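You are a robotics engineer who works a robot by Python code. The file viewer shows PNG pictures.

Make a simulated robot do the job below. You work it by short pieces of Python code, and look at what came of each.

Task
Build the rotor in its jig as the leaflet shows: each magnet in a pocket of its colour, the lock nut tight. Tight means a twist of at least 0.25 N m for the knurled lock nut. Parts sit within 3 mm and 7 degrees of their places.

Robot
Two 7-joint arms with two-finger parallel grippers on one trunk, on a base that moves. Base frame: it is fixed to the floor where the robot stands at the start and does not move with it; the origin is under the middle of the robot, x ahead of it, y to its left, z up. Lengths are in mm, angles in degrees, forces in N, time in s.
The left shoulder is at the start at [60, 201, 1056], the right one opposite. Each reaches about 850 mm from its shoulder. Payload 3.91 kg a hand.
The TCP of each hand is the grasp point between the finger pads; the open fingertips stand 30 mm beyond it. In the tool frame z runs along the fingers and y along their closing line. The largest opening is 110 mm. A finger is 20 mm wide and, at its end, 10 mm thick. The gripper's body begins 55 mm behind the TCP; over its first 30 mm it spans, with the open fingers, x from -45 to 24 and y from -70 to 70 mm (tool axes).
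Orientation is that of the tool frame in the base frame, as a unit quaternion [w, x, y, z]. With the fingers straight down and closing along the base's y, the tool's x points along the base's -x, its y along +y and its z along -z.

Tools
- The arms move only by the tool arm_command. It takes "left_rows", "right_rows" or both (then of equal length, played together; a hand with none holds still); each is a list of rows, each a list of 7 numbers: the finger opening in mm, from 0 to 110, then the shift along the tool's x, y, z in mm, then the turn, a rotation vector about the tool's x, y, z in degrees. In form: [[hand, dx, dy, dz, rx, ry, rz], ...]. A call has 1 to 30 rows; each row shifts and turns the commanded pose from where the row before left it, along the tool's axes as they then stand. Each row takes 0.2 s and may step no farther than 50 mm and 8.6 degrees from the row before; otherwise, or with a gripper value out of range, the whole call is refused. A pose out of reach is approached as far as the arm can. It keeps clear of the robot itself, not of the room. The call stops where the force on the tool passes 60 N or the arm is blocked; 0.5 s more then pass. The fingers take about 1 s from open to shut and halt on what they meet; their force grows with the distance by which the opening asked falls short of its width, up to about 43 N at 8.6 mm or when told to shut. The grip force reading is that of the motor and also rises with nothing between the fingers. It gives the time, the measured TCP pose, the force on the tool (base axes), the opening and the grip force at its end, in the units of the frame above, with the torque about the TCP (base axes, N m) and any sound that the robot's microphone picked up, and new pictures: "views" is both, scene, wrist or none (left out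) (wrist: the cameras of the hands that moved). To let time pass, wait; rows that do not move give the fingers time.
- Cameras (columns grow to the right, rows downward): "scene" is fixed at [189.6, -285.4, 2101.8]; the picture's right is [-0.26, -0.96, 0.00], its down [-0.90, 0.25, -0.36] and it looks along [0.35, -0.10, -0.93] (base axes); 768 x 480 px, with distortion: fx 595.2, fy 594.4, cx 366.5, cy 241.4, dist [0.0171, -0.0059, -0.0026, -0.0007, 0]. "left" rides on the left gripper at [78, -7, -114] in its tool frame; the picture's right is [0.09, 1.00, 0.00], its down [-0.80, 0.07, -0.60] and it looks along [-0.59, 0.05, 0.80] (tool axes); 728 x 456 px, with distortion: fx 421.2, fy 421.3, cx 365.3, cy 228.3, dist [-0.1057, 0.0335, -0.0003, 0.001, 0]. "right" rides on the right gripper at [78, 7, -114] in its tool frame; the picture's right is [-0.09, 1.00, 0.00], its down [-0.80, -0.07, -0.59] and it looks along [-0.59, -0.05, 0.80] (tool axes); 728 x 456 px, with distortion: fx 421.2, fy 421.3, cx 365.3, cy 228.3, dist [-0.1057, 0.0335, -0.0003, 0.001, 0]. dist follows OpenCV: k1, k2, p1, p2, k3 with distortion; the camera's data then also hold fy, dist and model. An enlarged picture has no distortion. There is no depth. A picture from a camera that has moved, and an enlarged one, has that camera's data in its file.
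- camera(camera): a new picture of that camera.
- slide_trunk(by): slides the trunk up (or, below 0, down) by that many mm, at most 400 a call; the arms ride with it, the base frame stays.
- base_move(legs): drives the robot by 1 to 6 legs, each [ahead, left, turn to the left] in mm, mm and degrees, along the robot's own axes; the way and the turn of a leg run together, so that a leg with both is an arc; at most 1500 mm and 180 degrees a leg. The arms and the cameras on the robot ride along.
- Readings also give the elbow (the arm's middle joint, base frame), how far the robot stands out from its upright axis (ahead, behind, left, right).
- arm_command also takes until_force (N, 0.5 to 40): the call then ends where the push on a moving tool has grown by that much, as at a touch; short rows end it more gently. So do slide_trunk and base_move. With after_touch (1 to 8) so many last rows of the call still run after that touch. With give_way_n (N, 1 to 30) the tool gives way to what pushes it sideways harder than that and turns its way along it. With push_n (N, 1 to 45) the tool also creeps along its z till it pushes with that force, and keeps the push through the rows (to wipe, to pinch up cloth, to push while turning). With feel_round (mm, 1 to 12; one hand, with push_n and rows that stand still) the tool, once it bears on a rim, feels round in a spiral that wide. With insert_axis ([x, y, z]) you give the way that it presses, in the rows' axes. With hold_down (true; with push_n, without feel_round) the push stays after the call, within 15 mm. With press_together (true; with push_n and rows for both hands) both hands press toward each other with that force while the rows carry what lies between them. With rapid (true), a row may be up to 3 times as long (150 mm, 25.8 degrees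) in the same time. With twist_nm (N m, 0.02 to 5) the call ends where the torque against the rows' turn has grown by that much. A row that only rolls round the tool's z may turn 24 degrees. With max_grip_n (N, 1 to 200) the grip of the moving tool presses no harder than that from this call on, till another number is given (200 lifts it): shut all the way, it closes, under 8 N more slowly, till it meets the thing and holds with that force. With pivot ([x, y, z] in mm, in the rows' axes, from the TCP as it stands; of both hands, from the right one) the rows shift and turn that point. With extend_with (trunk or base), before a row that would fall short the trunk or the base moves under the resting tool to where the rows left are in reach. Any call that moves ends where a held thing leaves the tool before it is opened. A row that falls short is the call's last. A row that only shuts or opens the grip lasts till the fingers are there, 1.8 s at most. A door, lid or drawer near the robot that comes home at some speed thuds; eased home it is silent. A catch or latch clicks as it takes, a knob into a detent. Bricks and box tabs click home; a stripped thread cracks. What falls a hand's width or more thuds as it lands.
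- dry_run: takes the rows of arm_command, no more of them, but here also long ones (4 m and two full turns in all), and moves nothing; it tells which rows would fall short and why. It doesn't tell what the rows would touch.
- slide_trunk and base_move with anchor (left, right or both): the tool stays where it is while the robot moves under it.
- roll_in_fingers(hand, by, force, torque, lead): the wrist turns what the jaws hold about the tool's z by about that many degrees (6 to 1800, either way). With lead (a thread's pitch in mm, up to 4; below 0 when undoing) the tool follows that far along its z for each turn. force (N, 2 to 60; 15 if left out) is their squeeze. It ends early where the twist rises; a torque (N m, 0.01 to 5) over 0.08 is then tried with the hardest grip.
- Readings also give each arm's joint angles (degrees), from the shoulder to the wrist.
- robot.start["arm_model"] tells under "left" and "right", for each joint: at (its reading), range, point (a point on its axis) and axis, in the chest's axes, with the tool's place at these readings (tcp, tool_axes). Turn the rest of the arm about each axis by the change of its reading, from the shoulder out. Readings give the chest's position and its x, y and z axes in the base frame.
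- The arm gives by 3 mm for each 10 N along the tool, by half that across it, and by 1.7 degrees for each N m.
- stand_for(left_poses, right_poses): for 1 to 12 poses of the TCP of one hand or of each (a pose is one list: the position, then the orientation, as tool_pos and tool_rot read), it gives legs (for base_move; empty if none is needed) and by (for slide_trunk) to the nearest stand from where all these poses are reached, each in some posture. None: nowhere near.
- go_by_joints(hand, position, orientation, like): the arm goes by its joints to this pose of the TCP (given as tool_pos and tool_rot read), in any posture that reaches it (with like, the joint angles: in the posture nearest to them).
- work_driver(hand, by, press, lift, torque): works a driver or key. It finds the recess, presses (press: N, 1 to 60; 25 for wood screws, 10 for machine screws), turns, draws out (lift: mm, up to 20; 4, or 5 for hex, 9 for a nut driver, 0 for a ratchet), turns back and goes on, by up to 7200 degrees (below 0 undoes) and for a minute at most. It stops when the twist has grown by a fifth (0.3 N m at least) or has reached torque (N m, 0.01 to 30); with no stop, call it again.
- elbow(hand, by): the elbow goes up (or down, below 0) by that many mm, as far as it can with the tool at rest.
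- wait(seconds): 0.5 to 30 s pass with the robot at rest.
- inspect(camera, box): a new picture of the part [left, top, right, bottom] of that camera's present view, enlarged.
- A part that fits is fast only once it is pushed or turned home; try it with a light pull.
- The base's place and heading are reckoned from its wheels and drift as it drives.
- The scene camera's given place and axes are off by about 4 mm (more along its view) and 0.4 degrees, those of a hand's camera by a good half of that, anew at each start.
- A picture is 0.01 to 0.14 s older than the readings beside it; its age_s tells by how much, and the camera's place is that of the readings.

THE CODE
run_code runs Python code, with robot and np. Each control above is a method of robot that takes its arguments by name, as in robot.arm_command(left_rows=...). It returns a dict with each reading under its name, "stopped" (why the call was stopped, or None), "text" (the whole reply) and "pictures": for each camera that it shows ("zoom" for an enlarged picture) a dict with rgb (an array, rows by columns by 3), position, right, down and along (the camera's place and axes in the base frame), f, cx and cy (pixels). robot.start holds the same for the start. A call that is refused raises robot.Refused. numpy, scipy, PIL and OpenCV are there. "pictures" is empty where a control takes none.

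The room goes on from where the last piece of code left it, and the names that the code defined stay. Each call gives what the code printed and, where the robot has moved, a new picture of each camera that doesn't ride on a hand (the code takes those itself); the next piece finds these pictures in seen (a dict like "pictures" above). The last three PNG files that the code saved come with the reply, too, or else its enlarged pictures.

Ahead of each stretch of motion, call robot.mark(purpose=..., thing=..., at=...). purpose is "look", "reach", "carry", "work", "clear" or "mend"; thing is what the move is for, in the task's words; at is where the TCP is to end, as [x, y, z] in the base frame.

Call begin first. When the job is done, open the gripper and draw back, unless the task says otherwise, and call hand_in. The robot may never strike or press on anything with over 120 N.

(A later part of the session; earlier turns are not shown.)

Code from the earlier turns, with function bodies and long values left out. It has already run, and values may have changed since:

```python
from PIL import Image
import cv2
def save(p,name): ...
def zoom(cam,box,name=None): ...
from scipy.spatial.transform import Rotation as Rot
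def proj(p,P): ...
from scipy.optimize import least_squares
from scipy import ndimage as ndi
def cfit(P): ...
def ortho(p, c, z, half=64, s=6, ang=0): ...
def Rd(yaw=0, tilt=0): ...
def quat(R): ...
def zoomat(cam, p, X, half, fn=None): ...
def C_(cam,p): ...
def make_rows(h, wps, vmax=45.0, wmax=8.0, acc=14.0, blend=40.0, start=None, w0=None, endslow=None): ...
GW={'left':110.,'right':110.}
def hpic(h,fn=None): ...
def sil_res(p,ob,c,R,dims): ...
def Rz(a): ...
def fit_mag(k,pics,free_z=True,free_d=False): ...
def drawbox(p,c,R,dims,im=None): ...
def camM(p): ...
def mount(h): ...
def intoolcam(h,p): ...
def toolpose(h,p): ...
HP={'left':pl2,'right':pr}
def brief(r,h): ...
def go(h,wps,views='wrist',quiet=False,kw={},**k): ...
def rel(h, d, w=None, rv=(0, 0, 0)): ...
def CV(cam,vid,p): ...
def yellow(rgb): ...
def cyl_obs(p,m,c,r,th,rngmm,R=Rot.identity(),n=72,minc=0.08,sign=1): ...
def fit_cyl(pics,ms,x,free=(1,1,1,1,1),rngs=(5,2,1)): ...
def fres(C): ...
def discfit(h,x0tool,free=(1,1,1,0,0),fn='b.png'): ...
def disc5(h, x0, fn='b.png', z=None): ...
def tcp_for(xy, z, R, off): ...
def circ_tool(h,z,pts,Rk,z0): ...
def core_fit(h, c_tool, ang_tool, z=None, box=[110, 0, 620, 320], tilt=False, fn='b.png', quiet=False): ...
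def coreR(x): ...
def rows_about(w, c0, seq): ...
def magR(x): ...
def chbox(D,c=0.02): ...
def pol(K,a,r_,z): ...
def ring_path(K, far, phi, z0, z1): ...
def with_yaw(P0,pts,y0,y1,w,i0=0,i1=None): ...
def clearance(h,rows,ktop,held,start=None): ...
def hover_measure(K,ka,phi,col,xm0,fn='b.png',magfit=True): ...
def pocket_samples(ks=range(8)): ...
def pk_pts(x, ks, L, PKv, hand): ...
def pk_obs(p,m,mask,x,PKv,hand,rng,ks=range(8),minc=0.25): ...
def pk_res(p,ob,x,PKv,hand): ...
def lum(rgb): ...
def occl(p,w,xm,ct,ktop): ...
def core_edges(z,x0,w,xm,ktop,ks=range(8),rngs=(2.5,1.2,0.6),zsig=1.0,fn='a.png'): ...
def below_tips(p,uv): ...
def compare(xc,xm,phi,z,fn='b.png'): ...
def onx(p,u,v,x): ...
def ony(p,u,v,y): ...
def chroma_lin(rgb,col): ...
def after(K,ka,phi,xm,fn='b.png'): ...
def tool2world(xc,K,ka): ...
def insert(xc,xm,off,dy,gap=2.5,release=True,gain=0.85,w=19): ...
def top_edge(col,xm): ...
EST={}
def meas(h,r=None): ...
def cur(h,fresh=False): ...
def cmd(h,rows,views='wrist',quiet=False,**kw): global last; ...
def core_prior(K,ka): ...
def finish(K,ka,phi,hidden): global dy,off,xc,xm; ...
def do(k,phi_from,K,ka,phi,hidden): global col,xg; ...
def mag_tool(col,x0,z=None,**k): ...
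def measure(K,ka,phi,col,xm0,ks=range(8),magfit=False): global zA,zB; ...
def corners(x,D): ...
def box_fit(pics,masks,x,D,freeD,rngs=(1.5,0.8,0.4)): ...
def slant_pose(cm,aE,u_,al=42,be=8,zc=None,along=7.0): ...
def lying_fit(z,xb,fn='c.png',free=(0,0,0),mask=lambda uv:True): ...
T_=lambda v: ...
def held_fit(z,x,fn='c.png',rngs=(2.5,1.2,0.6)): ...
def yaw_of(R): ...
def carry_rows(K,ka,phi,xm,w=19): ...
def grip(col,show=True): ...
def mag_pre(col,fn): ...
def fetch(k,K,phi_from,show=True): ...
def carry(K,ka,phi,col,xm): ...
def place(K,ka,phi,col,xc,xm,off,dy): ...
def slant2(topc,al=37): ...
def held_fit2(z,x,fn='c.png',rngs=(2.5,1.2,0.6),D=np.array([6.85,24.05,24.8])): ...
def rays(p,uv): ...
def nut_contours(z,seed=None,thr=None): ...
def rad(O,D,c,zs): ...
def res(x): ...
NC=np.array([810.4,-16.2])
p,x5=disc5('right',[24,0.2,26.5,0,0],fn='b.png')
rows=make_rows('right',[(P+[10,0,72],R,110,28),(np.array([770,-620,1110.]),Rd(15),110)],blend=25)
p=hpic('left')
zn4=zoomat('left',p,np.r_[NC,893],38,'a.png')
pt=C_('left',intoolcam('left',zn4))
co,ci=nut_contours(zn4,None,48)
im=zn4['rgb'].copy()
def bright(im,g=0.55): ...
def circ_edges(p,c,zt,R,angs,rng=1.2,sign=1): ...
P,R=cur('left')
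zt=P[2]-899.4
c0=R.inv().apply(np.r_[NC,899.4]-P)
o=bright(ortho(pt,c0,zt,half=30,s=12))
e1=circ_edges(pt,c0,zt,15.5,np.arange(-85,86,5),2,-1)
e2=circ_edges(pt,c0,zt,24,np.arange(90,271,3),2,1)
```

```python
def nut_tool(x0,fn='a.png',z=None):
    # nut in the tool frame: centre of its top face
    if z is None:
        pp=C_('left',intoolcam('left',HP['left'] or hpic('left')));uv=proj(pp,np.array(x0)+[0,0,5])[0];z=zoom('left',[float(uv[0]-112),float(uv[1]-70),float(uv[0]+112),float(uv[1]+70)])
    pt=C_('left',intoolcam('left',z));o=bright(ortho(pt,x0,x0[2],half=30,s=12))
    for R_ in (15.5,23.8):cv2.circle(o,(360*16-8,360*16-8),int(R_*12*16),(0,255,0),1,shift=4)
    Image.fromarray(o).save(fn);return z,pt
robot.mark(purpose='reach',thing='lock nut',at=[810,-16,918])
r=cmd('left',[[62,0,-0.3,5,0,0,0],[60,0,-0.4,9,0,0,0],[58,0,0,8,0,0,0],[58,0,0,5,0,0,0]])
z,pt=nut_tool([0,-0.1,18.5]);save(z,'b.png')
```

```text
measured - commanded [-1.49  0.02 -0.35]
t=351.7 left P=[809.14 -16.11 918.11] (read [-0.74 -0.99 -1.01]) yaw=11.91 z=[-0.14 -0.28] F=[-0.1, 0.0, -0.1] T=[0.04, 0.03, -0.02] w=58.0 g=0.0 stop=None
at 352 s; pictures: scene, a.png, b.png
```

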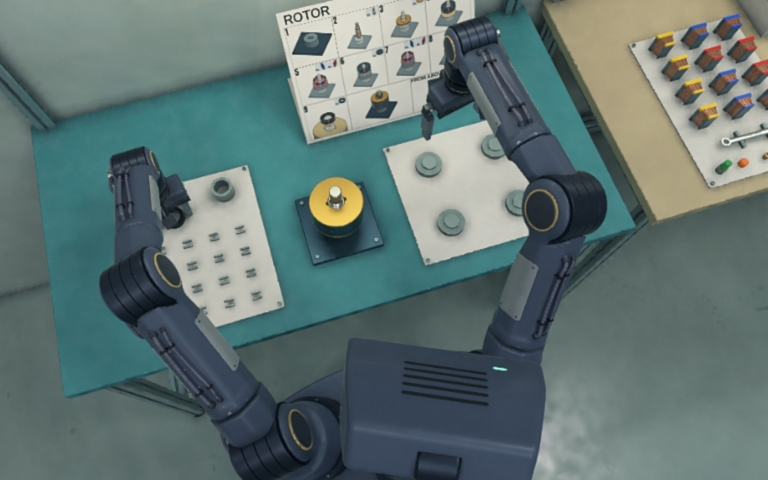

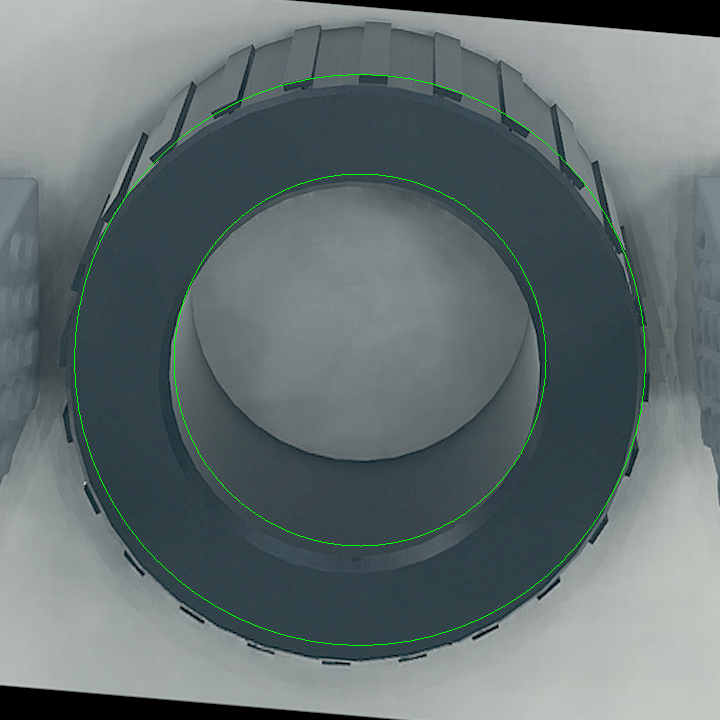

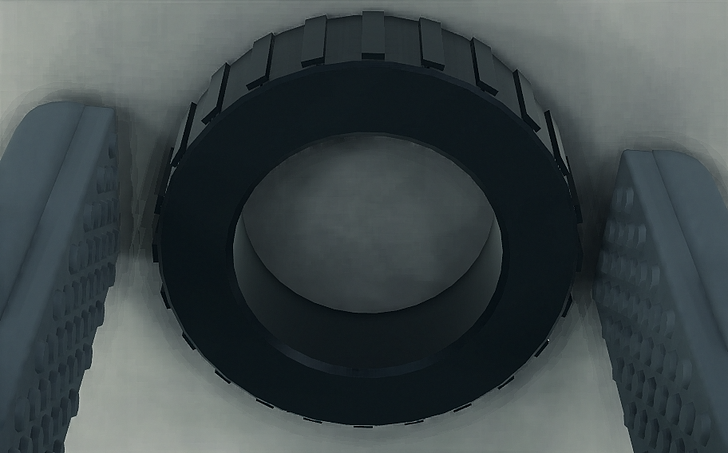

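```python
r=cmd('left',[[53,-1.0,0.3,0,0,0,0],[41,0,0,0,0,0,0],[41,0,0,0,0,0,0]])
z,pt=nut_tool([0,-0.1,18.5])
```

```text
measured - commanded [-0.73  0.24 -0.53]
t=353.0 left P=[811.6  -16.15 916.1 ] (read [-2.9   0.55  2.5 ]) yaw=12.01 z=[-0.24 -0.47] F=[-1.3, -0.9, 0.1] T=[-0.02, 0.01, -0.01] w=47.1 g=25.7 stop=None
at 353 s; pictures: scene, a.png
```

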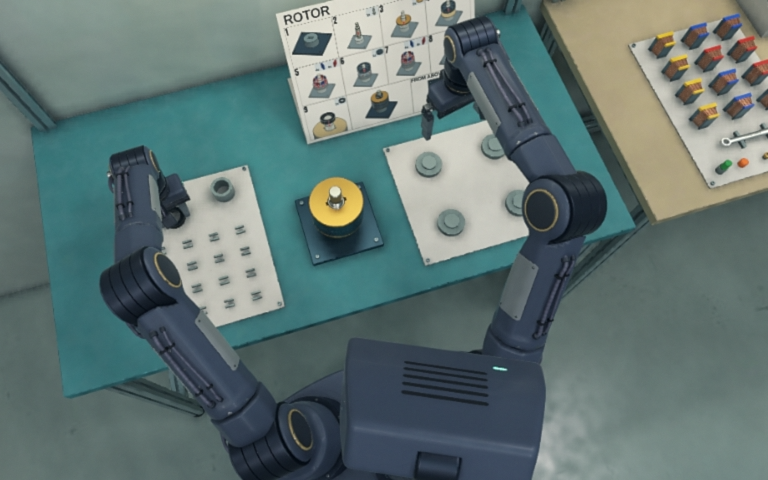

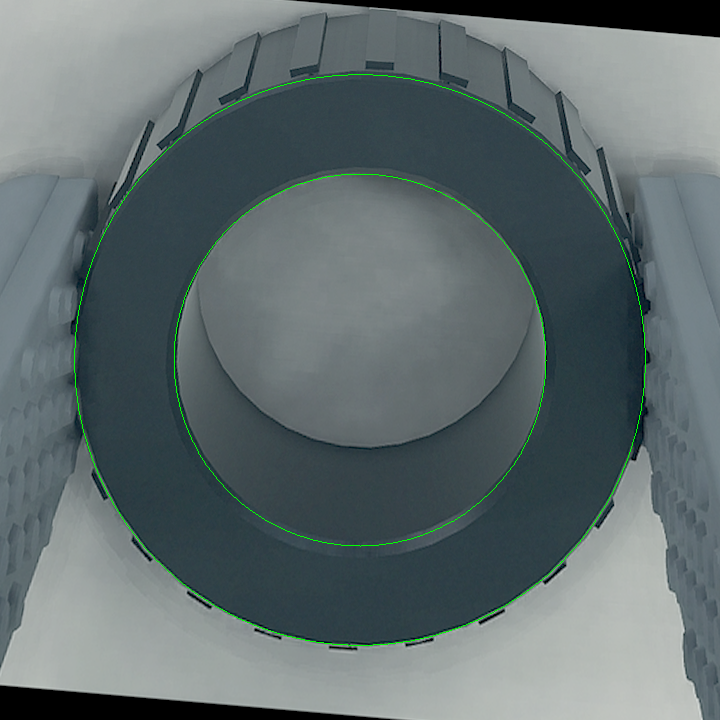

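```python
P,R=cur('left');AXn=np.array([704.2,-363]);R1=Rd(20)
T=np.r_[AXn,1080]
wps=[(P+[-2,-6,75],R,41,26),(T+[30,100,14],Rd(18),41,36),(T+[0,0,14],R1,41,24),(T,R1,41,8)]
rows=make_rows('left',wps,vmax=36,acc=7,blend=45)
Pq,Rq=P,R
for row in rows:
    Pq=Pq+Rq.apply(row[1:4]);Rq=Rq*Rot.from_rotvec(np.radians(row[4:]));c=Pq+Rq.apply([0,0,32]);d=np.linalg.norm(c[:2]-AXn);print(c.round(0),round(d),end=' | ')
    assert d>75 or c[2]>1054 or d<0.5
robot.mark(purpose='carry',thing='lock nut',at=[704,-363,1046])
r=cmd('left',rows)
z,pt=nut_tool([0,-0.1,18.5]);P,R=cur('left');zt=P[2]-1043;print(zt)
o=bright(ortho(pt,[0,-0.1],zt,half=20,s=18),0.8);cv2.circle(o,(360*16-8,360*16-8),int(10.45*18*16),(0,255,0),1,shift=4);Image.fromarray(o).save('c.png')
```

```text
[811. -17. 892.] 362 | [810. -18. 904.] 361 | [810. -19. 923.] 360 | [808. -24. 945.] 354 | [804. -37. 963.] 341 | [796. -62. 978.] 314 | [787. -94. 991.] 282 | [ 777. -125. 1004.] 249 | [ 767. -156. 1017.] 216 | [ 758. -187. 1030.] 184 | [ 748. -219. 1043.] 151 | [ 739. -247. 1054.] 121 | [ 732. -270. 1059.] 97 | [ 725. -292. 1062.] 74 | [ 719. -315. 1062.] 51 | [ 712. -337. 1062.] 28 | [ 707. -353. 1062.] 10 | [ 705. -362. 1060.] 1 | [ 704. -363. 1054.] 0 | [ 704. -363. 1048.] 0 |    measured - commanded [-1.38 -0.82  0.92]
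t=358.2 left P=[ 703.04 -363.85 1080.95] (read [-0.44  0.05 -0.05]) yaw=20.07 z=[ 0.15 -0.25] F=[-0.2, 0.2, -0.8] T=[0.0, -0.02, 0.01] w=47.1 g=26.2 stop=None
37.32337201460405
at 358 s; pictures: scene, a.png, c.png
```

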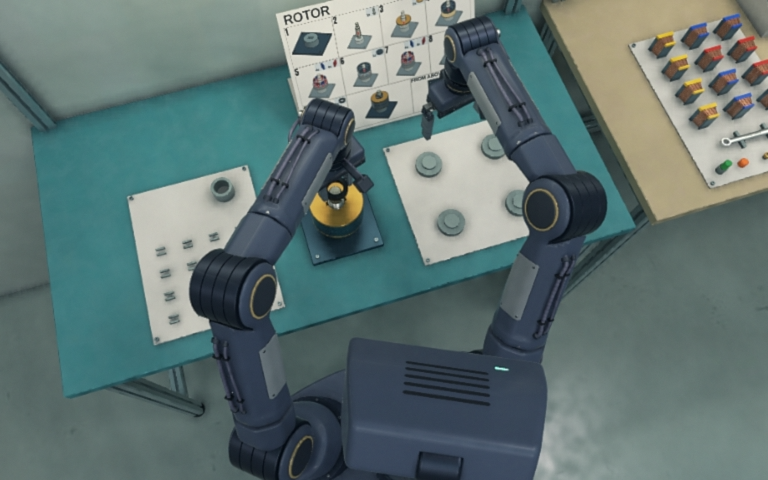

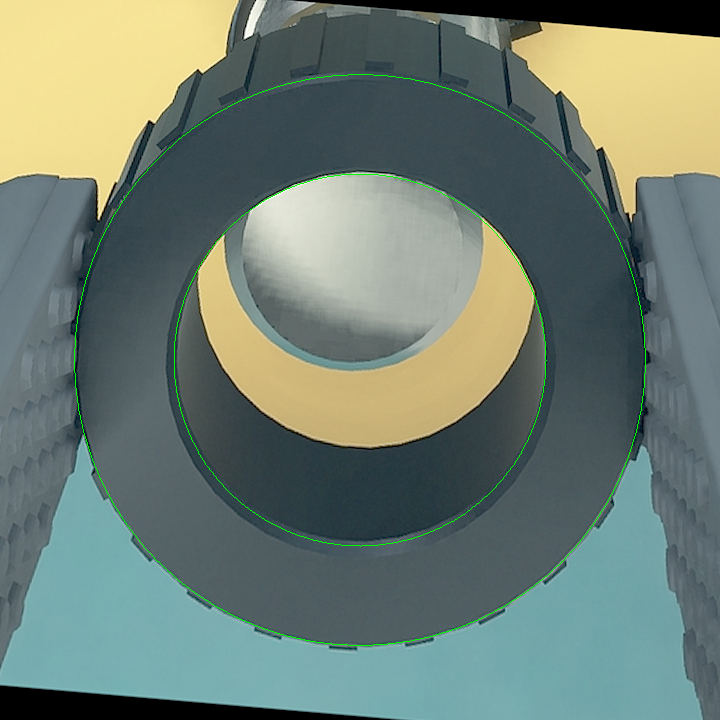

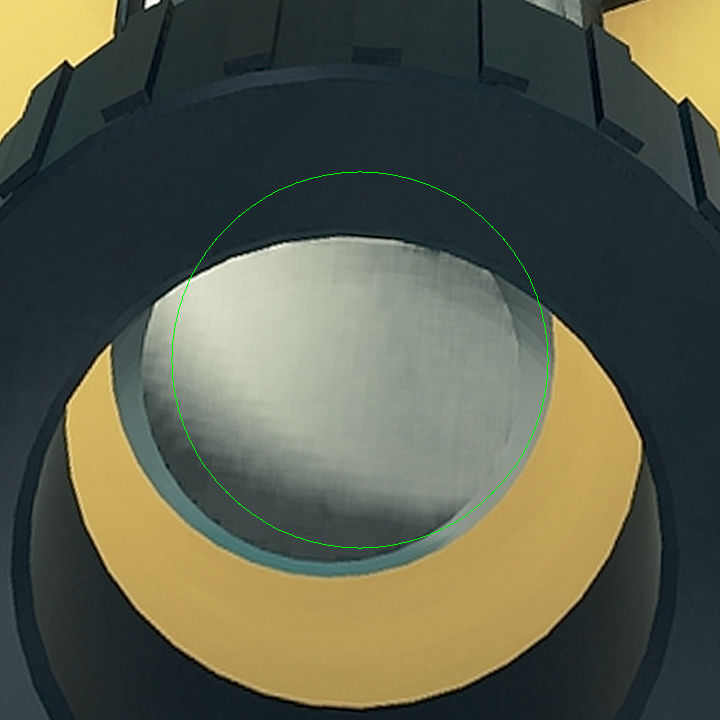

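```python
def shaft_view(fn='c.png',zs=1043):
    z=zoom('left',[253,95,477,235]);pt=C_('left',intoolcam('left',z));P,R=cur('left');zt=P[2]-zs
    o=bright(ortho(pt,[0,-0.1],zt,half=20,s=18),0.8);cv2.circle(o,(360*16-8,360*16-8),int(10.45*18*16),(0,255,0),1,shift=4);Image.fromarray(o).save(fn);print('shaft top at tool z',zt);return z,pt,zt
r=cmd('left',[[41,-0.6,1.2,3,0,0,0],[41,0,0.1,6,0,0,0],[41,0,0,9,0,0,0],[41,0,0,7,0,0,0],[41,0,0,3.5,0,0,0]])
z,pt,zt=shaft_view();save(z,'a.png')
```

```text
measured - commanded [1.02 0.8  0.27]
t=359.5 left P=[ 704.73 -360.95 1052.09] (read [ 0.27 -0.25  0.01]) yaw=20.19 z=[ 0.14 -0.13] F=[0.2, 0.0, -2.2] T=[0.01, -0.04, 0.02] w=47.1 g=26.2 stop=None
shaft top at tool z 8.877440228668775
at 360 s; pictures: scene, c.png, a.png
```

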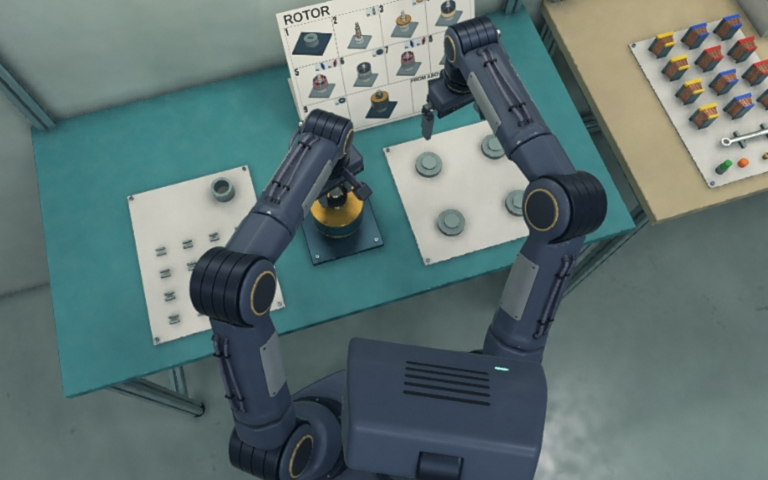

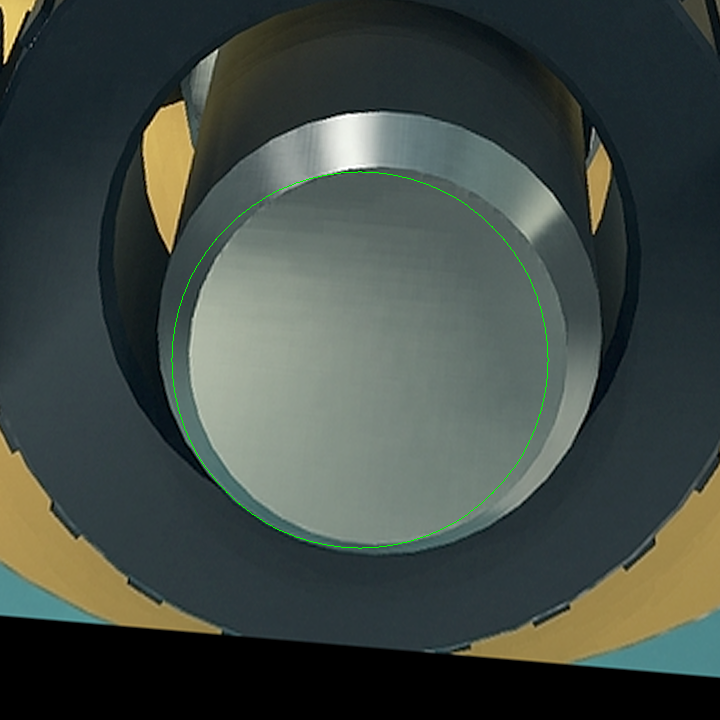

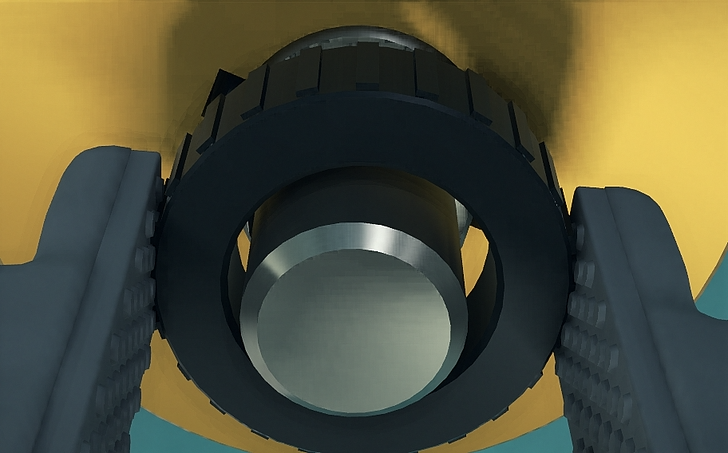

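```python
r=cmd('left',[[41,0.2,-0.7,1.2,0,0,0]]+[[41,0,0,1.5,0,0,0]]*4+[[41,0,0,2,0,0,0]]*8,until_force=6)
z,pt,zt=shaft_view();save(z,'a.png');print(r['text'])
```

```text
t=362.5 left P=[ 703.27 -360.88 1036.36] (read [ 0.73 -0.52 -1.86]) yaw=20.09 z=[ 0.28 -0.33] F=[-1.0, -1.7, -0.3] T=[0.0, -0.04, 0.05] w=47.1 g=25.8 stop=stopped in row 12 (left hand): the force on the tool changed by as much as was asked; the commanded pose now lies on the row's line, as far along as the tool got
   > stopped in row 12 (left hand): the force on the tool changed by as much as was asked; the commanded pose now lies on the row's line, as far along as the tool got
shaft top at tool z -7.572477194257317
t: 362.5
left_tool_pos: [704.0, -361.4, 1034.5]
left_tool_rot: [0.002, -0.174, 0.985, -0.005]
left_wrist_force: [-1.0, -1.7, -0.3]
left_wrist_torque: [0.0, -0.04, 0.05]
left_width: 47.1
left_gripper_force: 25.8
left_joint angles: [-33.8, 42.3, -3.3, 76.1, -15.5, 72.3, 57.5]
left_elbow: [462.5, -177.7, 1335.0]
right_tool_pos: [768.9, -620.1, 1110.6]
right_tool_rot: [-0.001, -0.128, 0.992, 0.001]
right_wrist_force: [-0.4, -0.6, 0.1]
right_wrist_torque: [-0.01, 0.02, -0.01]
right_width: 110.1
right_gripper_force: 0.0
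right_joint angles: [1.7, 33.1, 8.3, 59.7, -24.5, 89.6, -9.0]
right_elbow: [459.1, -651.0, 1317.2]
left joints allow a turn about the tool's z of: [250.0, -160.0]
trunk travel left (down, up): [-500.0, 90.0]
robot x, y, heading: [215.4, -347.7, -0.2]
stands out: [605.0, 287.0, 297.0, 373.0]
chest position: [217.2, -346.0, 1055.5]
chest axes: [[1.0, -0.0033, -0.0022], [0.0033, 1.0, 0.0009], [0.0022, -0.0009, 1.0]]
stopped in row 12 (left hand): the force on the tool changed by as much as was asked; the commanded pose now lies on the row's line, as far along as the tool got
at 362 s; pictures: scene, c.png, a.png
```

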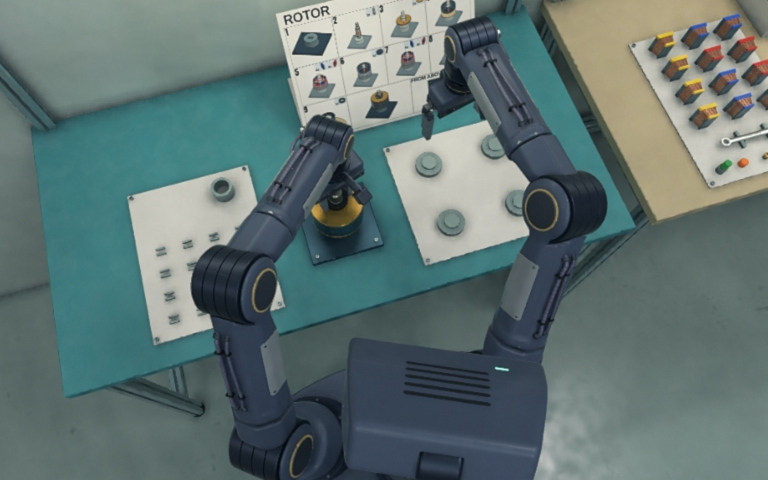

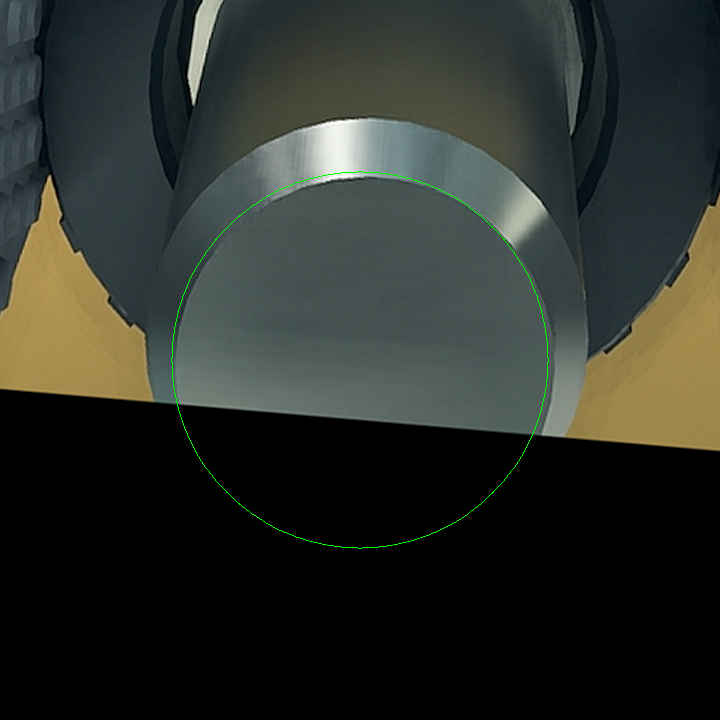

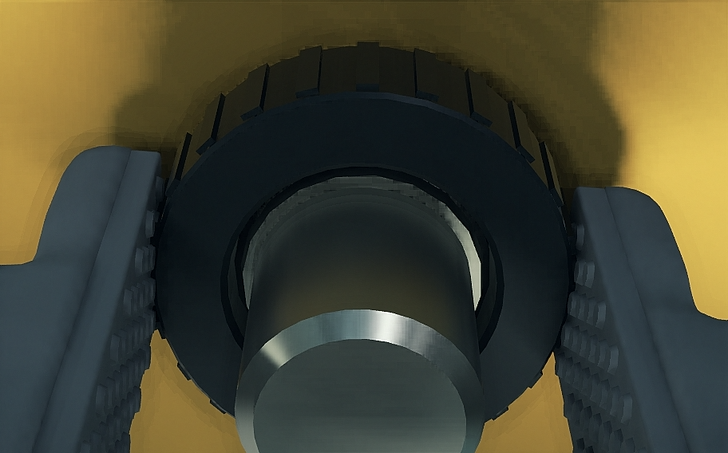

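```python
def disc_left(x0,fn=None):
    z=zoom('left',[110,0,620,320],fn);p=C_('left',intoolcam('left',z));m=yellow(p['rgb']);x=np.array(x0,float)
    Rf=Rot.from_euler('x',180,degrees=True)
    for g in (4,2,1):
        ob=cyl_obs(p,m,x[:3],54.8,4.7,g,Rf,n=120)
        s=least_squares(lambda y:sil_res(p,ob,y[:3],Rf,np.array([54.8,54.8,4.7])),x,loss='cauchy',f_scale=0.1);x=s.x
    print('disc top in tool',x,np.median(np.abs(s.fun)).round(3),len(ob));return x
xd0=disc_left([0,0,38],'b.png')
robot.mark(purpose='work',thing='lock nut',at=[704,-363,1029])
r=robot.roll_in_fingers(hand='left',by=360,force=20,torque=0.45,lead=1.5);print(r['text']);last=r
HP['left']=None;EST['left']=[*meas('left'),1];GW['left']=r['left_width']
p=hpic('left');xd1=disc_left(xd0,'c.png');z,pt=nut_tool([0,-0.1,18.5])
```

```text
disc top in tool [ 0.02  0.16 39.13] 0.105 97
t: 381.1
left_tool_pos: [703.5, -361.9, 1034.9]
left_tool_rot: [-0.001, 0.985, 0.174, -0.002]
left_wrist_force: [-0.2, 0.9, -0.2]
left_mean force: [-0.45, -0.48, -0.38]
left_wrist_torque: [0.01, 0.02, 0.03]
left_width: 71.0
left_gripper_force: 0.0
left_joint angles: [-14.3, 46.0, 30.1, 75.6, -37.3, 79.8, -108.7]
left_elbow: [509.2, -120.7, 1298.9]
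right_tool_pos: [769.0, -619.8, 1110.6]
right_tool_rot: [-0.001, -0.128, 0.992, 0.0]
right_wrist_force: [-0.3, 0.3, 0.1]
right_mean force: [-0.15, -0.01, -0.17]
right_wrist_torque: [0.06, 0.01, 0.01]
right_width: 110.1
right_gripper_force: 0.0
right_joint angles: [1.7, 33.0, 8.3, 59.8, -24.5, 89.6, -9.0]
right_elbow: [459.1, -651.0, 1317.2]
trunk travel left (down, up): [-500.0, 90.0]
robot x, y, heading: [215.5, -347.7, -0.2]
stands out: [605.0, 287.0, 301.0, 373.0]
chest position: [217.4, -345.7, 1055.6]
chest axes: [[1.0, -0.0033, -0.0024], [0.0033, 1.0, 0.0006], [0.0024, -0.0006, 1.0]]
fingers rolled: 360.0
strokes: 3
disc top in tool [ 0.44  0.04 38.18] 0.078 102
at 381 s; pictures: scene, b.png, c.png, a.png
```

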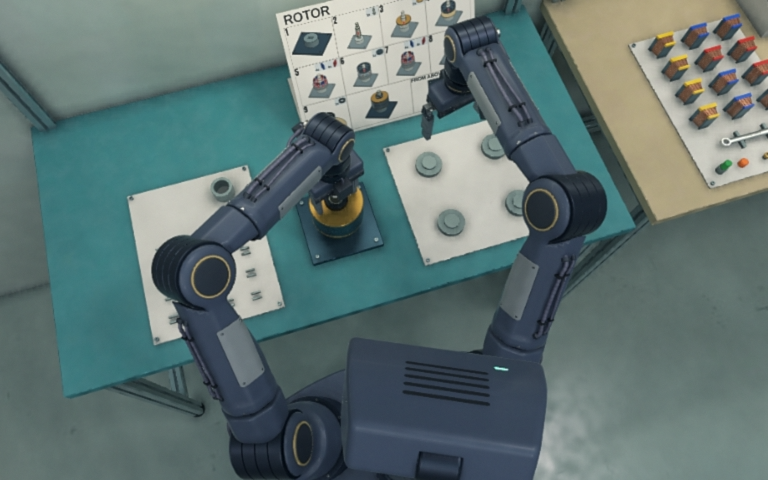

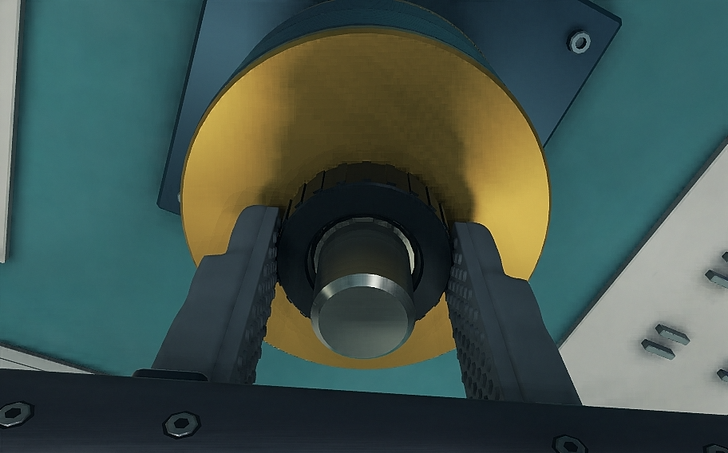

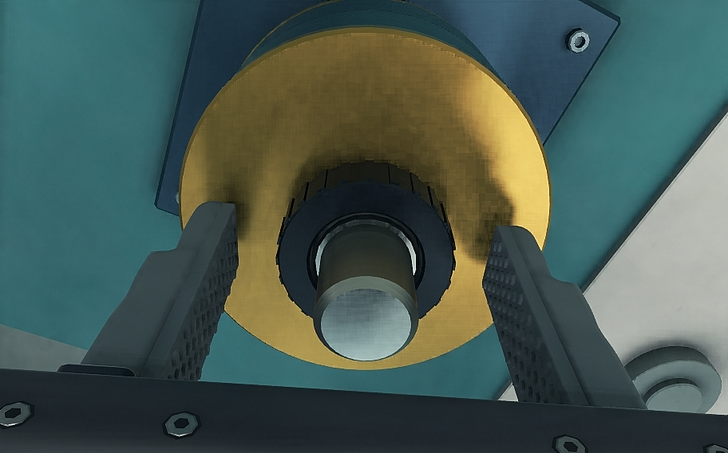

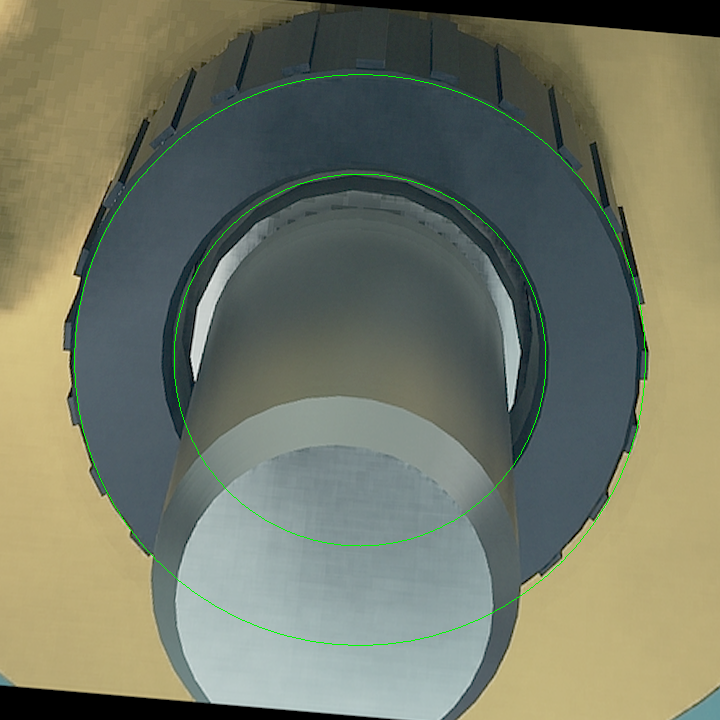

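```python
r=robot.roll_in_fingers(hand='left',by=1800,force=20,torque=0.45,lead=1.35);print(r['text']);last=r
HP['left']=None;EST['left']=[*meas('left'),1];GW['left']=r['left_width']
p=hpic('left');xd1=disc_left([0.3,0,33],'c.png');z,pt=nut_tool([0,-0.1,18.5])
```

```text
t: 443.5
left_tool_pos: [703.7, -363.4, 1030.1]
left_tool_rot: [-0.003, 0.964, -0.265, 0.005]
left_wrist_force: [-0.2, -0.1, 0.6]
left_mean force: [-0.2, 0.15, -0.24]
left_wrist_torque: [0.01, 0.0, 0.01]
left_width: 71.2
left_gripper_force: 0.1
left_joint angles: [-12.0, 47.2, 34.5, 76.5, -41.0, 80.1, -156.8]
left_elbow: [515.9, -113.7, 1285.8]
right_tool_pos: [769.0, -619.8, 1110.6]
right_tool_rot: [-0.001, -0.128, 0.992, 0.0]
right_wrist_force: [-1.0, -0.5, -0.3]
right_mean force: [0.01, 0.06, -0.01]
right_wrist_torque: [-0.02, 0.0, 0.04]
right_width: 110.1
right_gripper_force: 0.1
right_joint angles: [1.7, 33.0, 8.3, 59.8, -24.5, 89.6, -9.0]
right_elbow: [459.1, -651.0, 1317.2]
trunk travel left (down, up): [-500.0, 90.0]
robot x, y, heading: [215.5, -347.8, -0.2]
stands out: [605.0, 287.0, 308.0, 373.0]
chest position: [217.4, -345.7, 1055.6]
chest axes: [[1.0, -0.0033, -0.0024], [0.0033, 1.0, 0.0006], [0.0024, -0.0006, 1.0]]
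fingers rolled: 950.0
strokes: 6
disc top in tool [-0.42 -0.68 33.88] 0.061 101
at 444 s; pictures: scene, c.png, a.png
```

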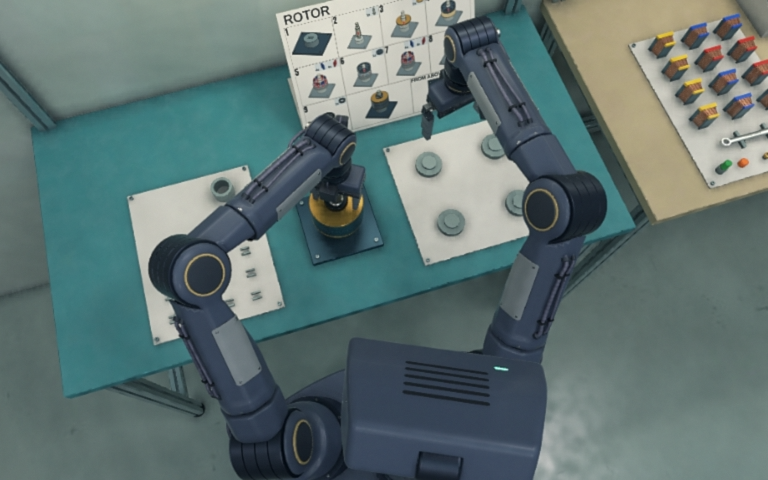

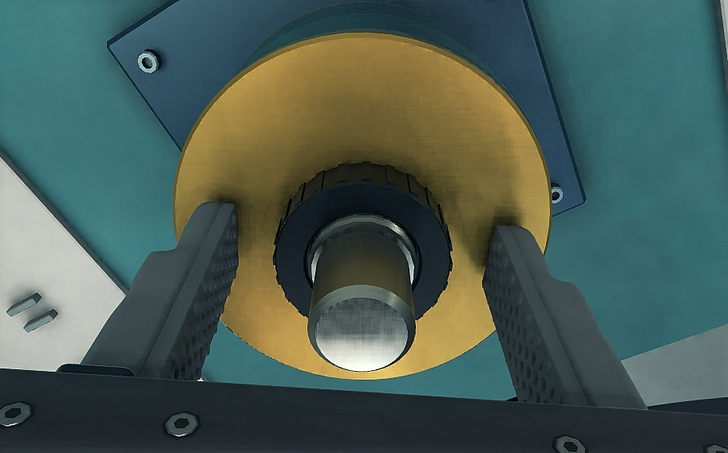

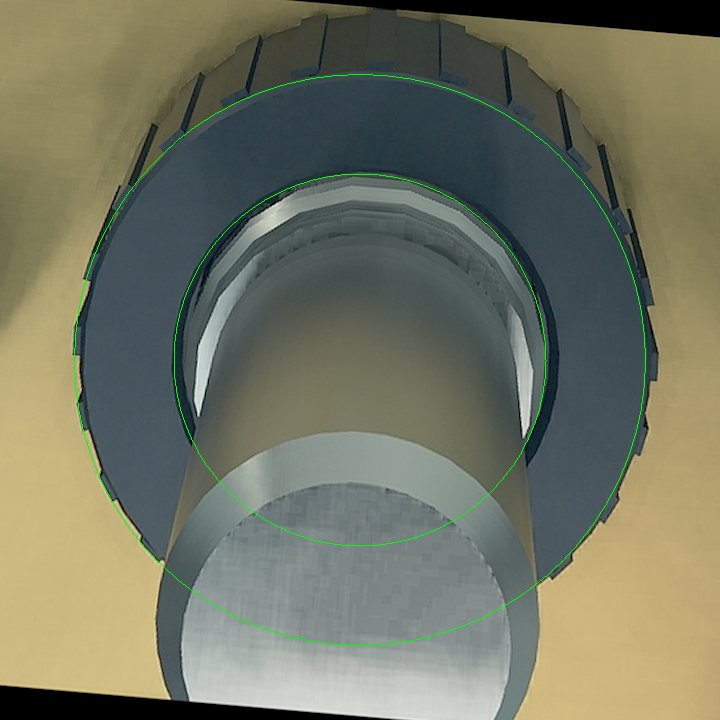

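```python
r=robot.roll_in_fingers(hand='left',by=720,force=20,torque=0.45,lead=1.4);print(r['text']);last=r
HP['left']=None;EST['left']=[*meas('left'),1];GW['left']=r['left_width']
p=hpic('left');xd1=disc_left([0,0,32.3],'c.png');z,pt=nut_tool([0,-0.1,18.5])
```

```text
t: 479.0
left_tool_pos: [705.0, -363.5, 1030.1]
left_tool_rot: [0.0, 0.306, 0.952, 0.001]
left_wrist_force: [-0.3, 0.0, 0.0]
left_mean force: [-0.13, 0.57, -0.1]
left_wrist_torque: [0.02, 0.01, 0.01]
left_width: 71.8
left_gripper_force: 0.1
left_joint angles: [-32.8, 43.0, -1.6, 76.1, -16.8, 72.3, 2.7]
left_elbow: [467.3, -177.0, 1327.4]
right_tool_pos: [769.0, -620.0, 1110.6]
right_tool_rot: [-0.001, -0.128, 0.992, 0.0]
right_wrist_force: [0.0, -0.5, 0.2]
right_mean force: [-0.21, -0.17, -0.03]
right_wrist_torque: [0.01, 0.03, 0.02]
right_width: 110.1
right_gripper_force: 0.1
right_joint angles: [1.7, 33.1, 8.3, 59.7, -24.5, 89.6, -9.0]
right_elbow: [459.1, -651.0, 1317.2]
trunk travel left (down, up): [-500.0, 90.0]
robot x, y, heading: [215.5, -347.8, -0.2]
stands out: [605.0, 287.0, 296.0, 373.0]
chest position: [217.3, -345.8, 1055.6]
chest axes: [[1.0, -0.0033, -0.0023], [0.0033, 1.0, 0.0007], [0.0023, -0.0007, 1.0]]
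fingers rolled: 183.0
strokes: 4
stopped: the twist at the wrist rose to the torque asked for
disc top in tool [ 1.17 -0.07 33.8 ] 0.068 101
at 479 s; pictures: scene, c.png, a.png
```

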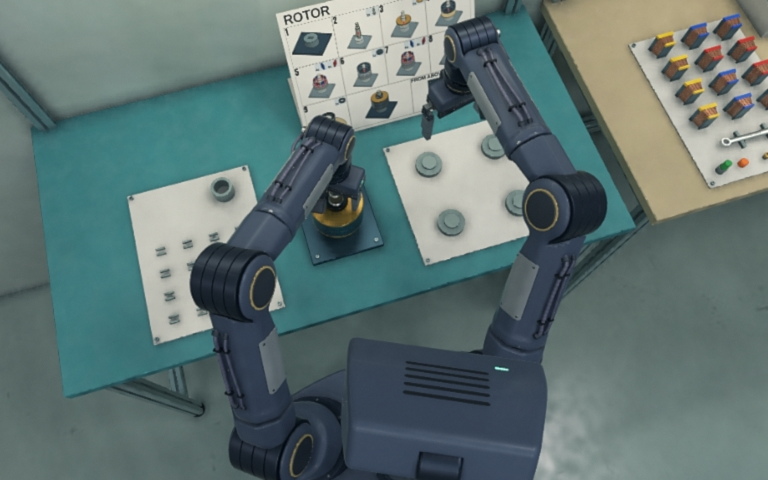

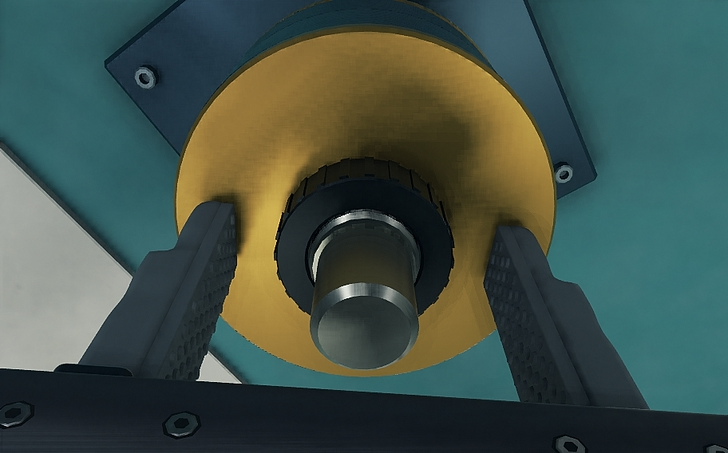

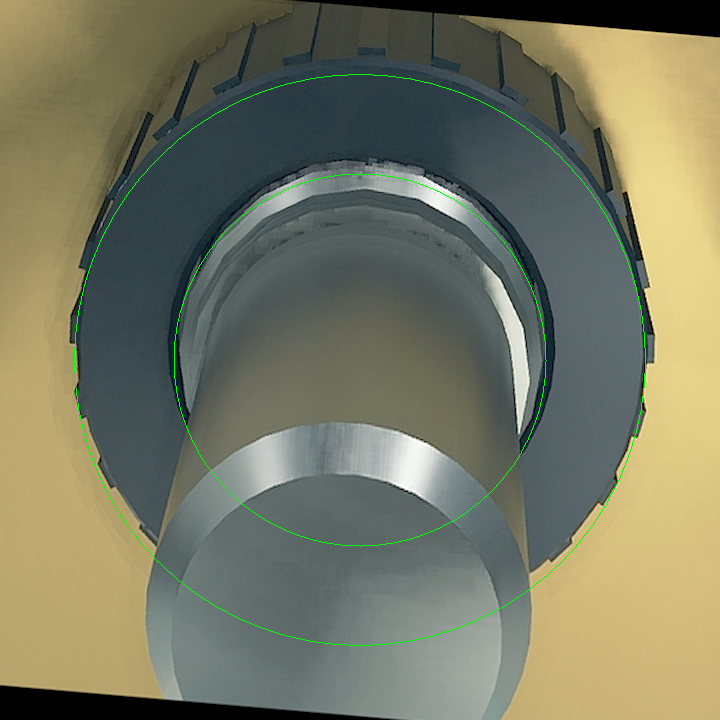

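```python
zN=zoom('left',[283,95,447,215],'b.png');zD=zoom('left',[150,0,580,300],'c.png')
pN=C_('left',intoolcam('left',zN));pD=C_('left',intoolcam('left',zD))
o=bright(ortho(pN,[1.0,-0.1],33,half=30,s=14),0.5);Image.fromarray(o).save('a.png')
Image.fromarray(bright(zN['rgb'],0.5)).save('b.png')
```

```text
at 479 s; pictures: c.png, a.png, b.png
```

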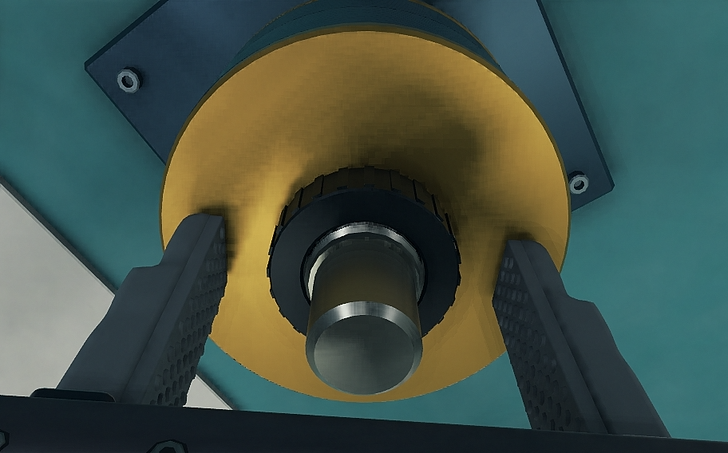

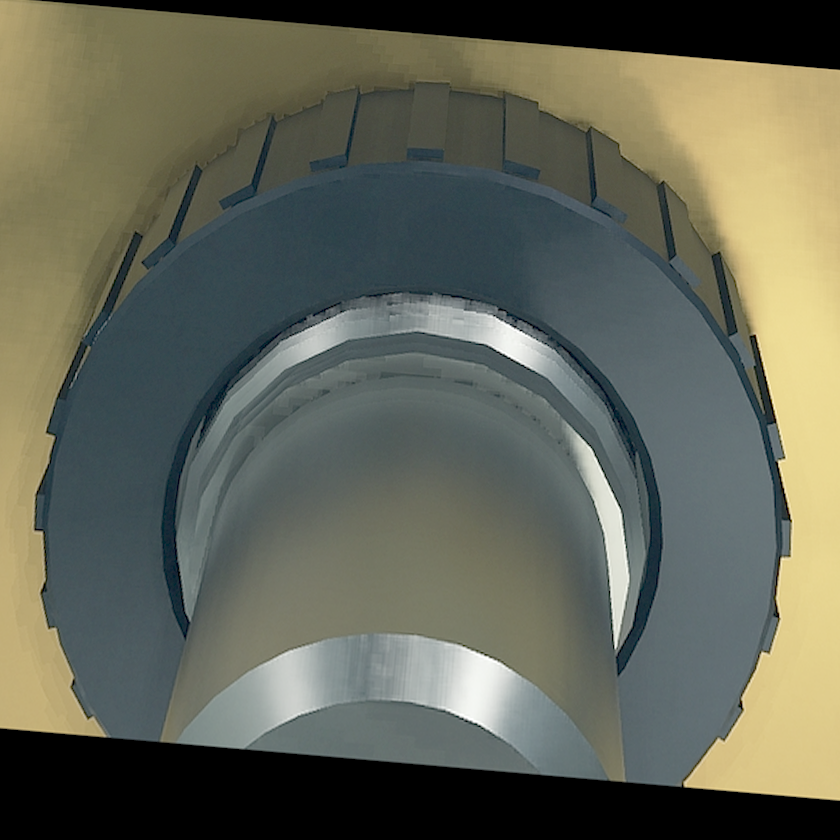

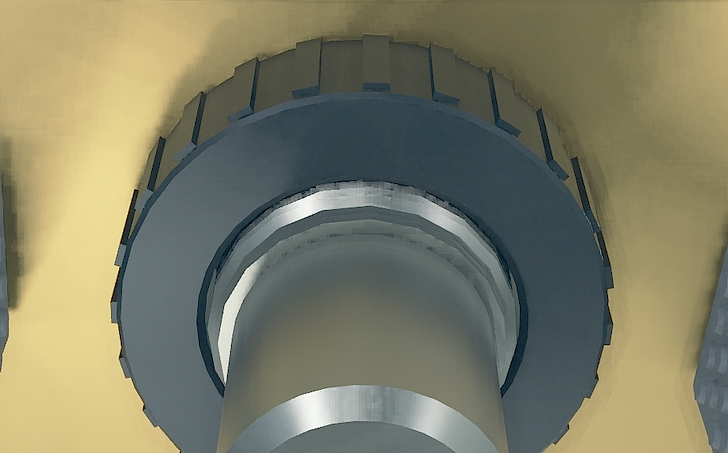

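```python
P,R=cur('left')
rows=make_rows('left',[(P+[0,0,70],R,76,28),(np.array([720,-120,1115.]),Rd(0),90)],blend=24)
print(len(rows),robot.dry_run(left_rows=rows)['text'][:100])
Pq,Rq=P,R
for row in rows:
    Pq=Pq+Rq.apply(row[1:4]);Rq=Rq*Rot.from_rotvec(np.radians(row[4:]));assert Pq[2]-30>1052 or np.linalg.norm(Pq[:2]-P[:2])<3,Pq
robot.mark(purpose='clear',thing='lock nut',at=[720,-120,1115])
r=cmd('left',rows,views='none')
ps=robot.camera(camera='scene')['pictures']['scene']
zc2=zoomat('scene',ps,[704,-363,985],75,'a.png');zoom('scene',[100,0,660,350],'b.png')
Image.fromarray(np.hstack([robot.start['pictures']['scene']['rgb'],ps['rgb']])).save('c.png')
```

```text
11 every row is in reach
   measured - commanded [-0.26  1.24 -0.69]
t=482.2 left P=[ 719.  -118.4 1114.6]  yaw=-0.11 z=[-0.   -0.23] F=[0.6, -0.2, 0.3] T=[-0.02, 0.03, 0.02] w=89.7 g=0.1 stop=None
at 482 s; pictures: scene, a.png, b.png, c.png
```

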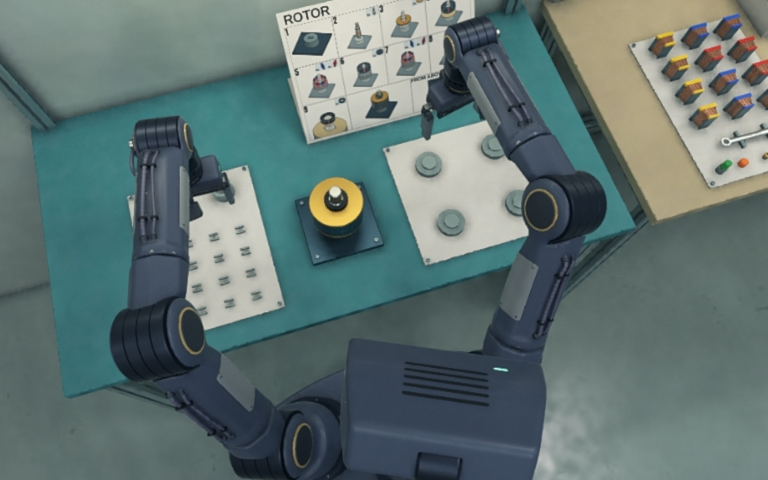

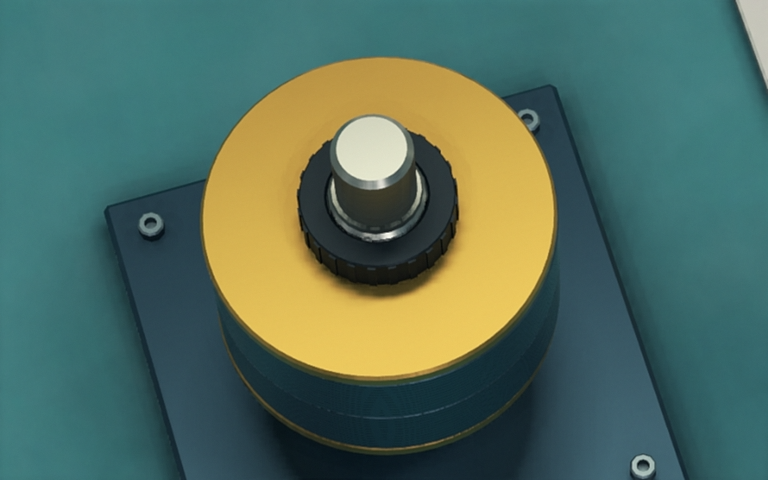

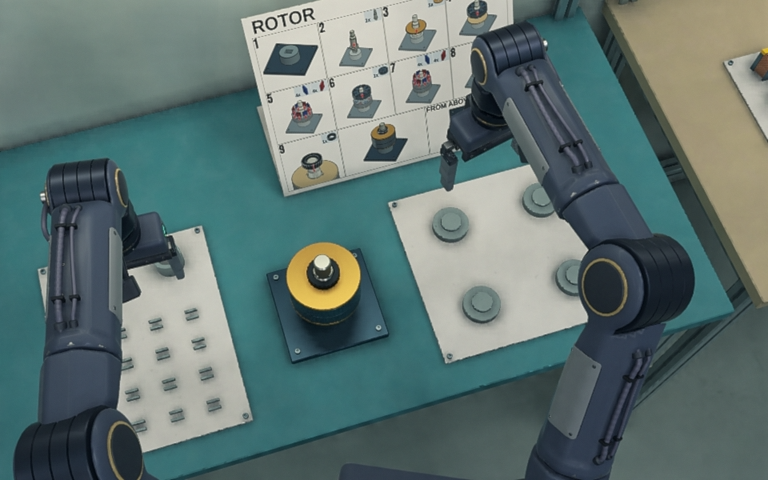

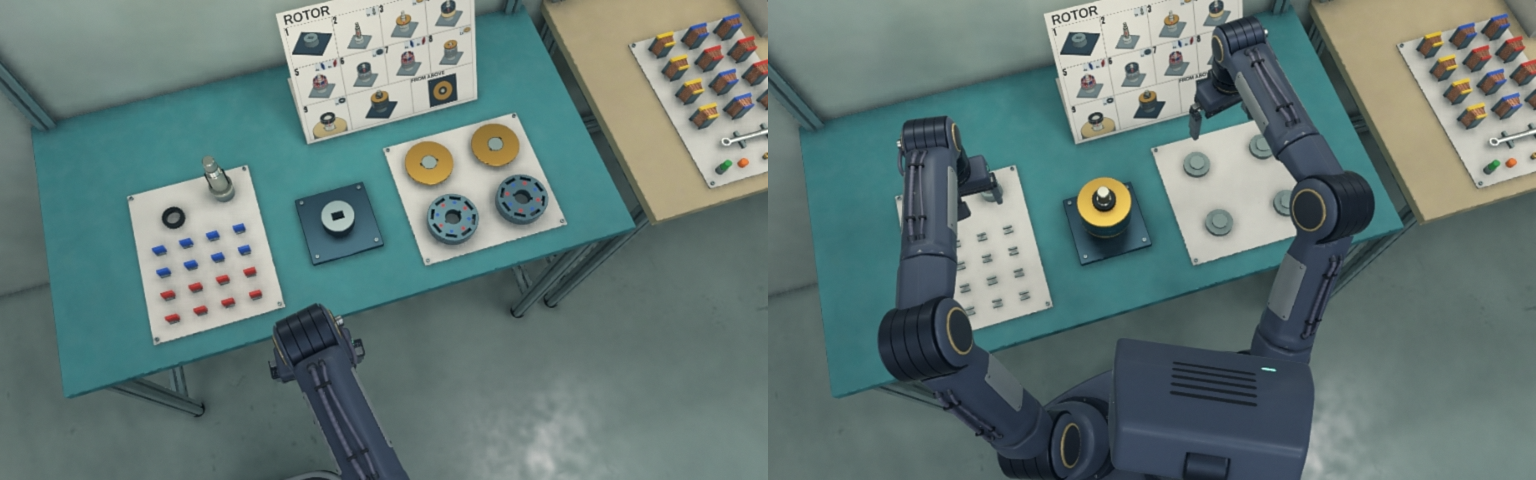

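Request:
hand_in()

```text
Handed in.
```

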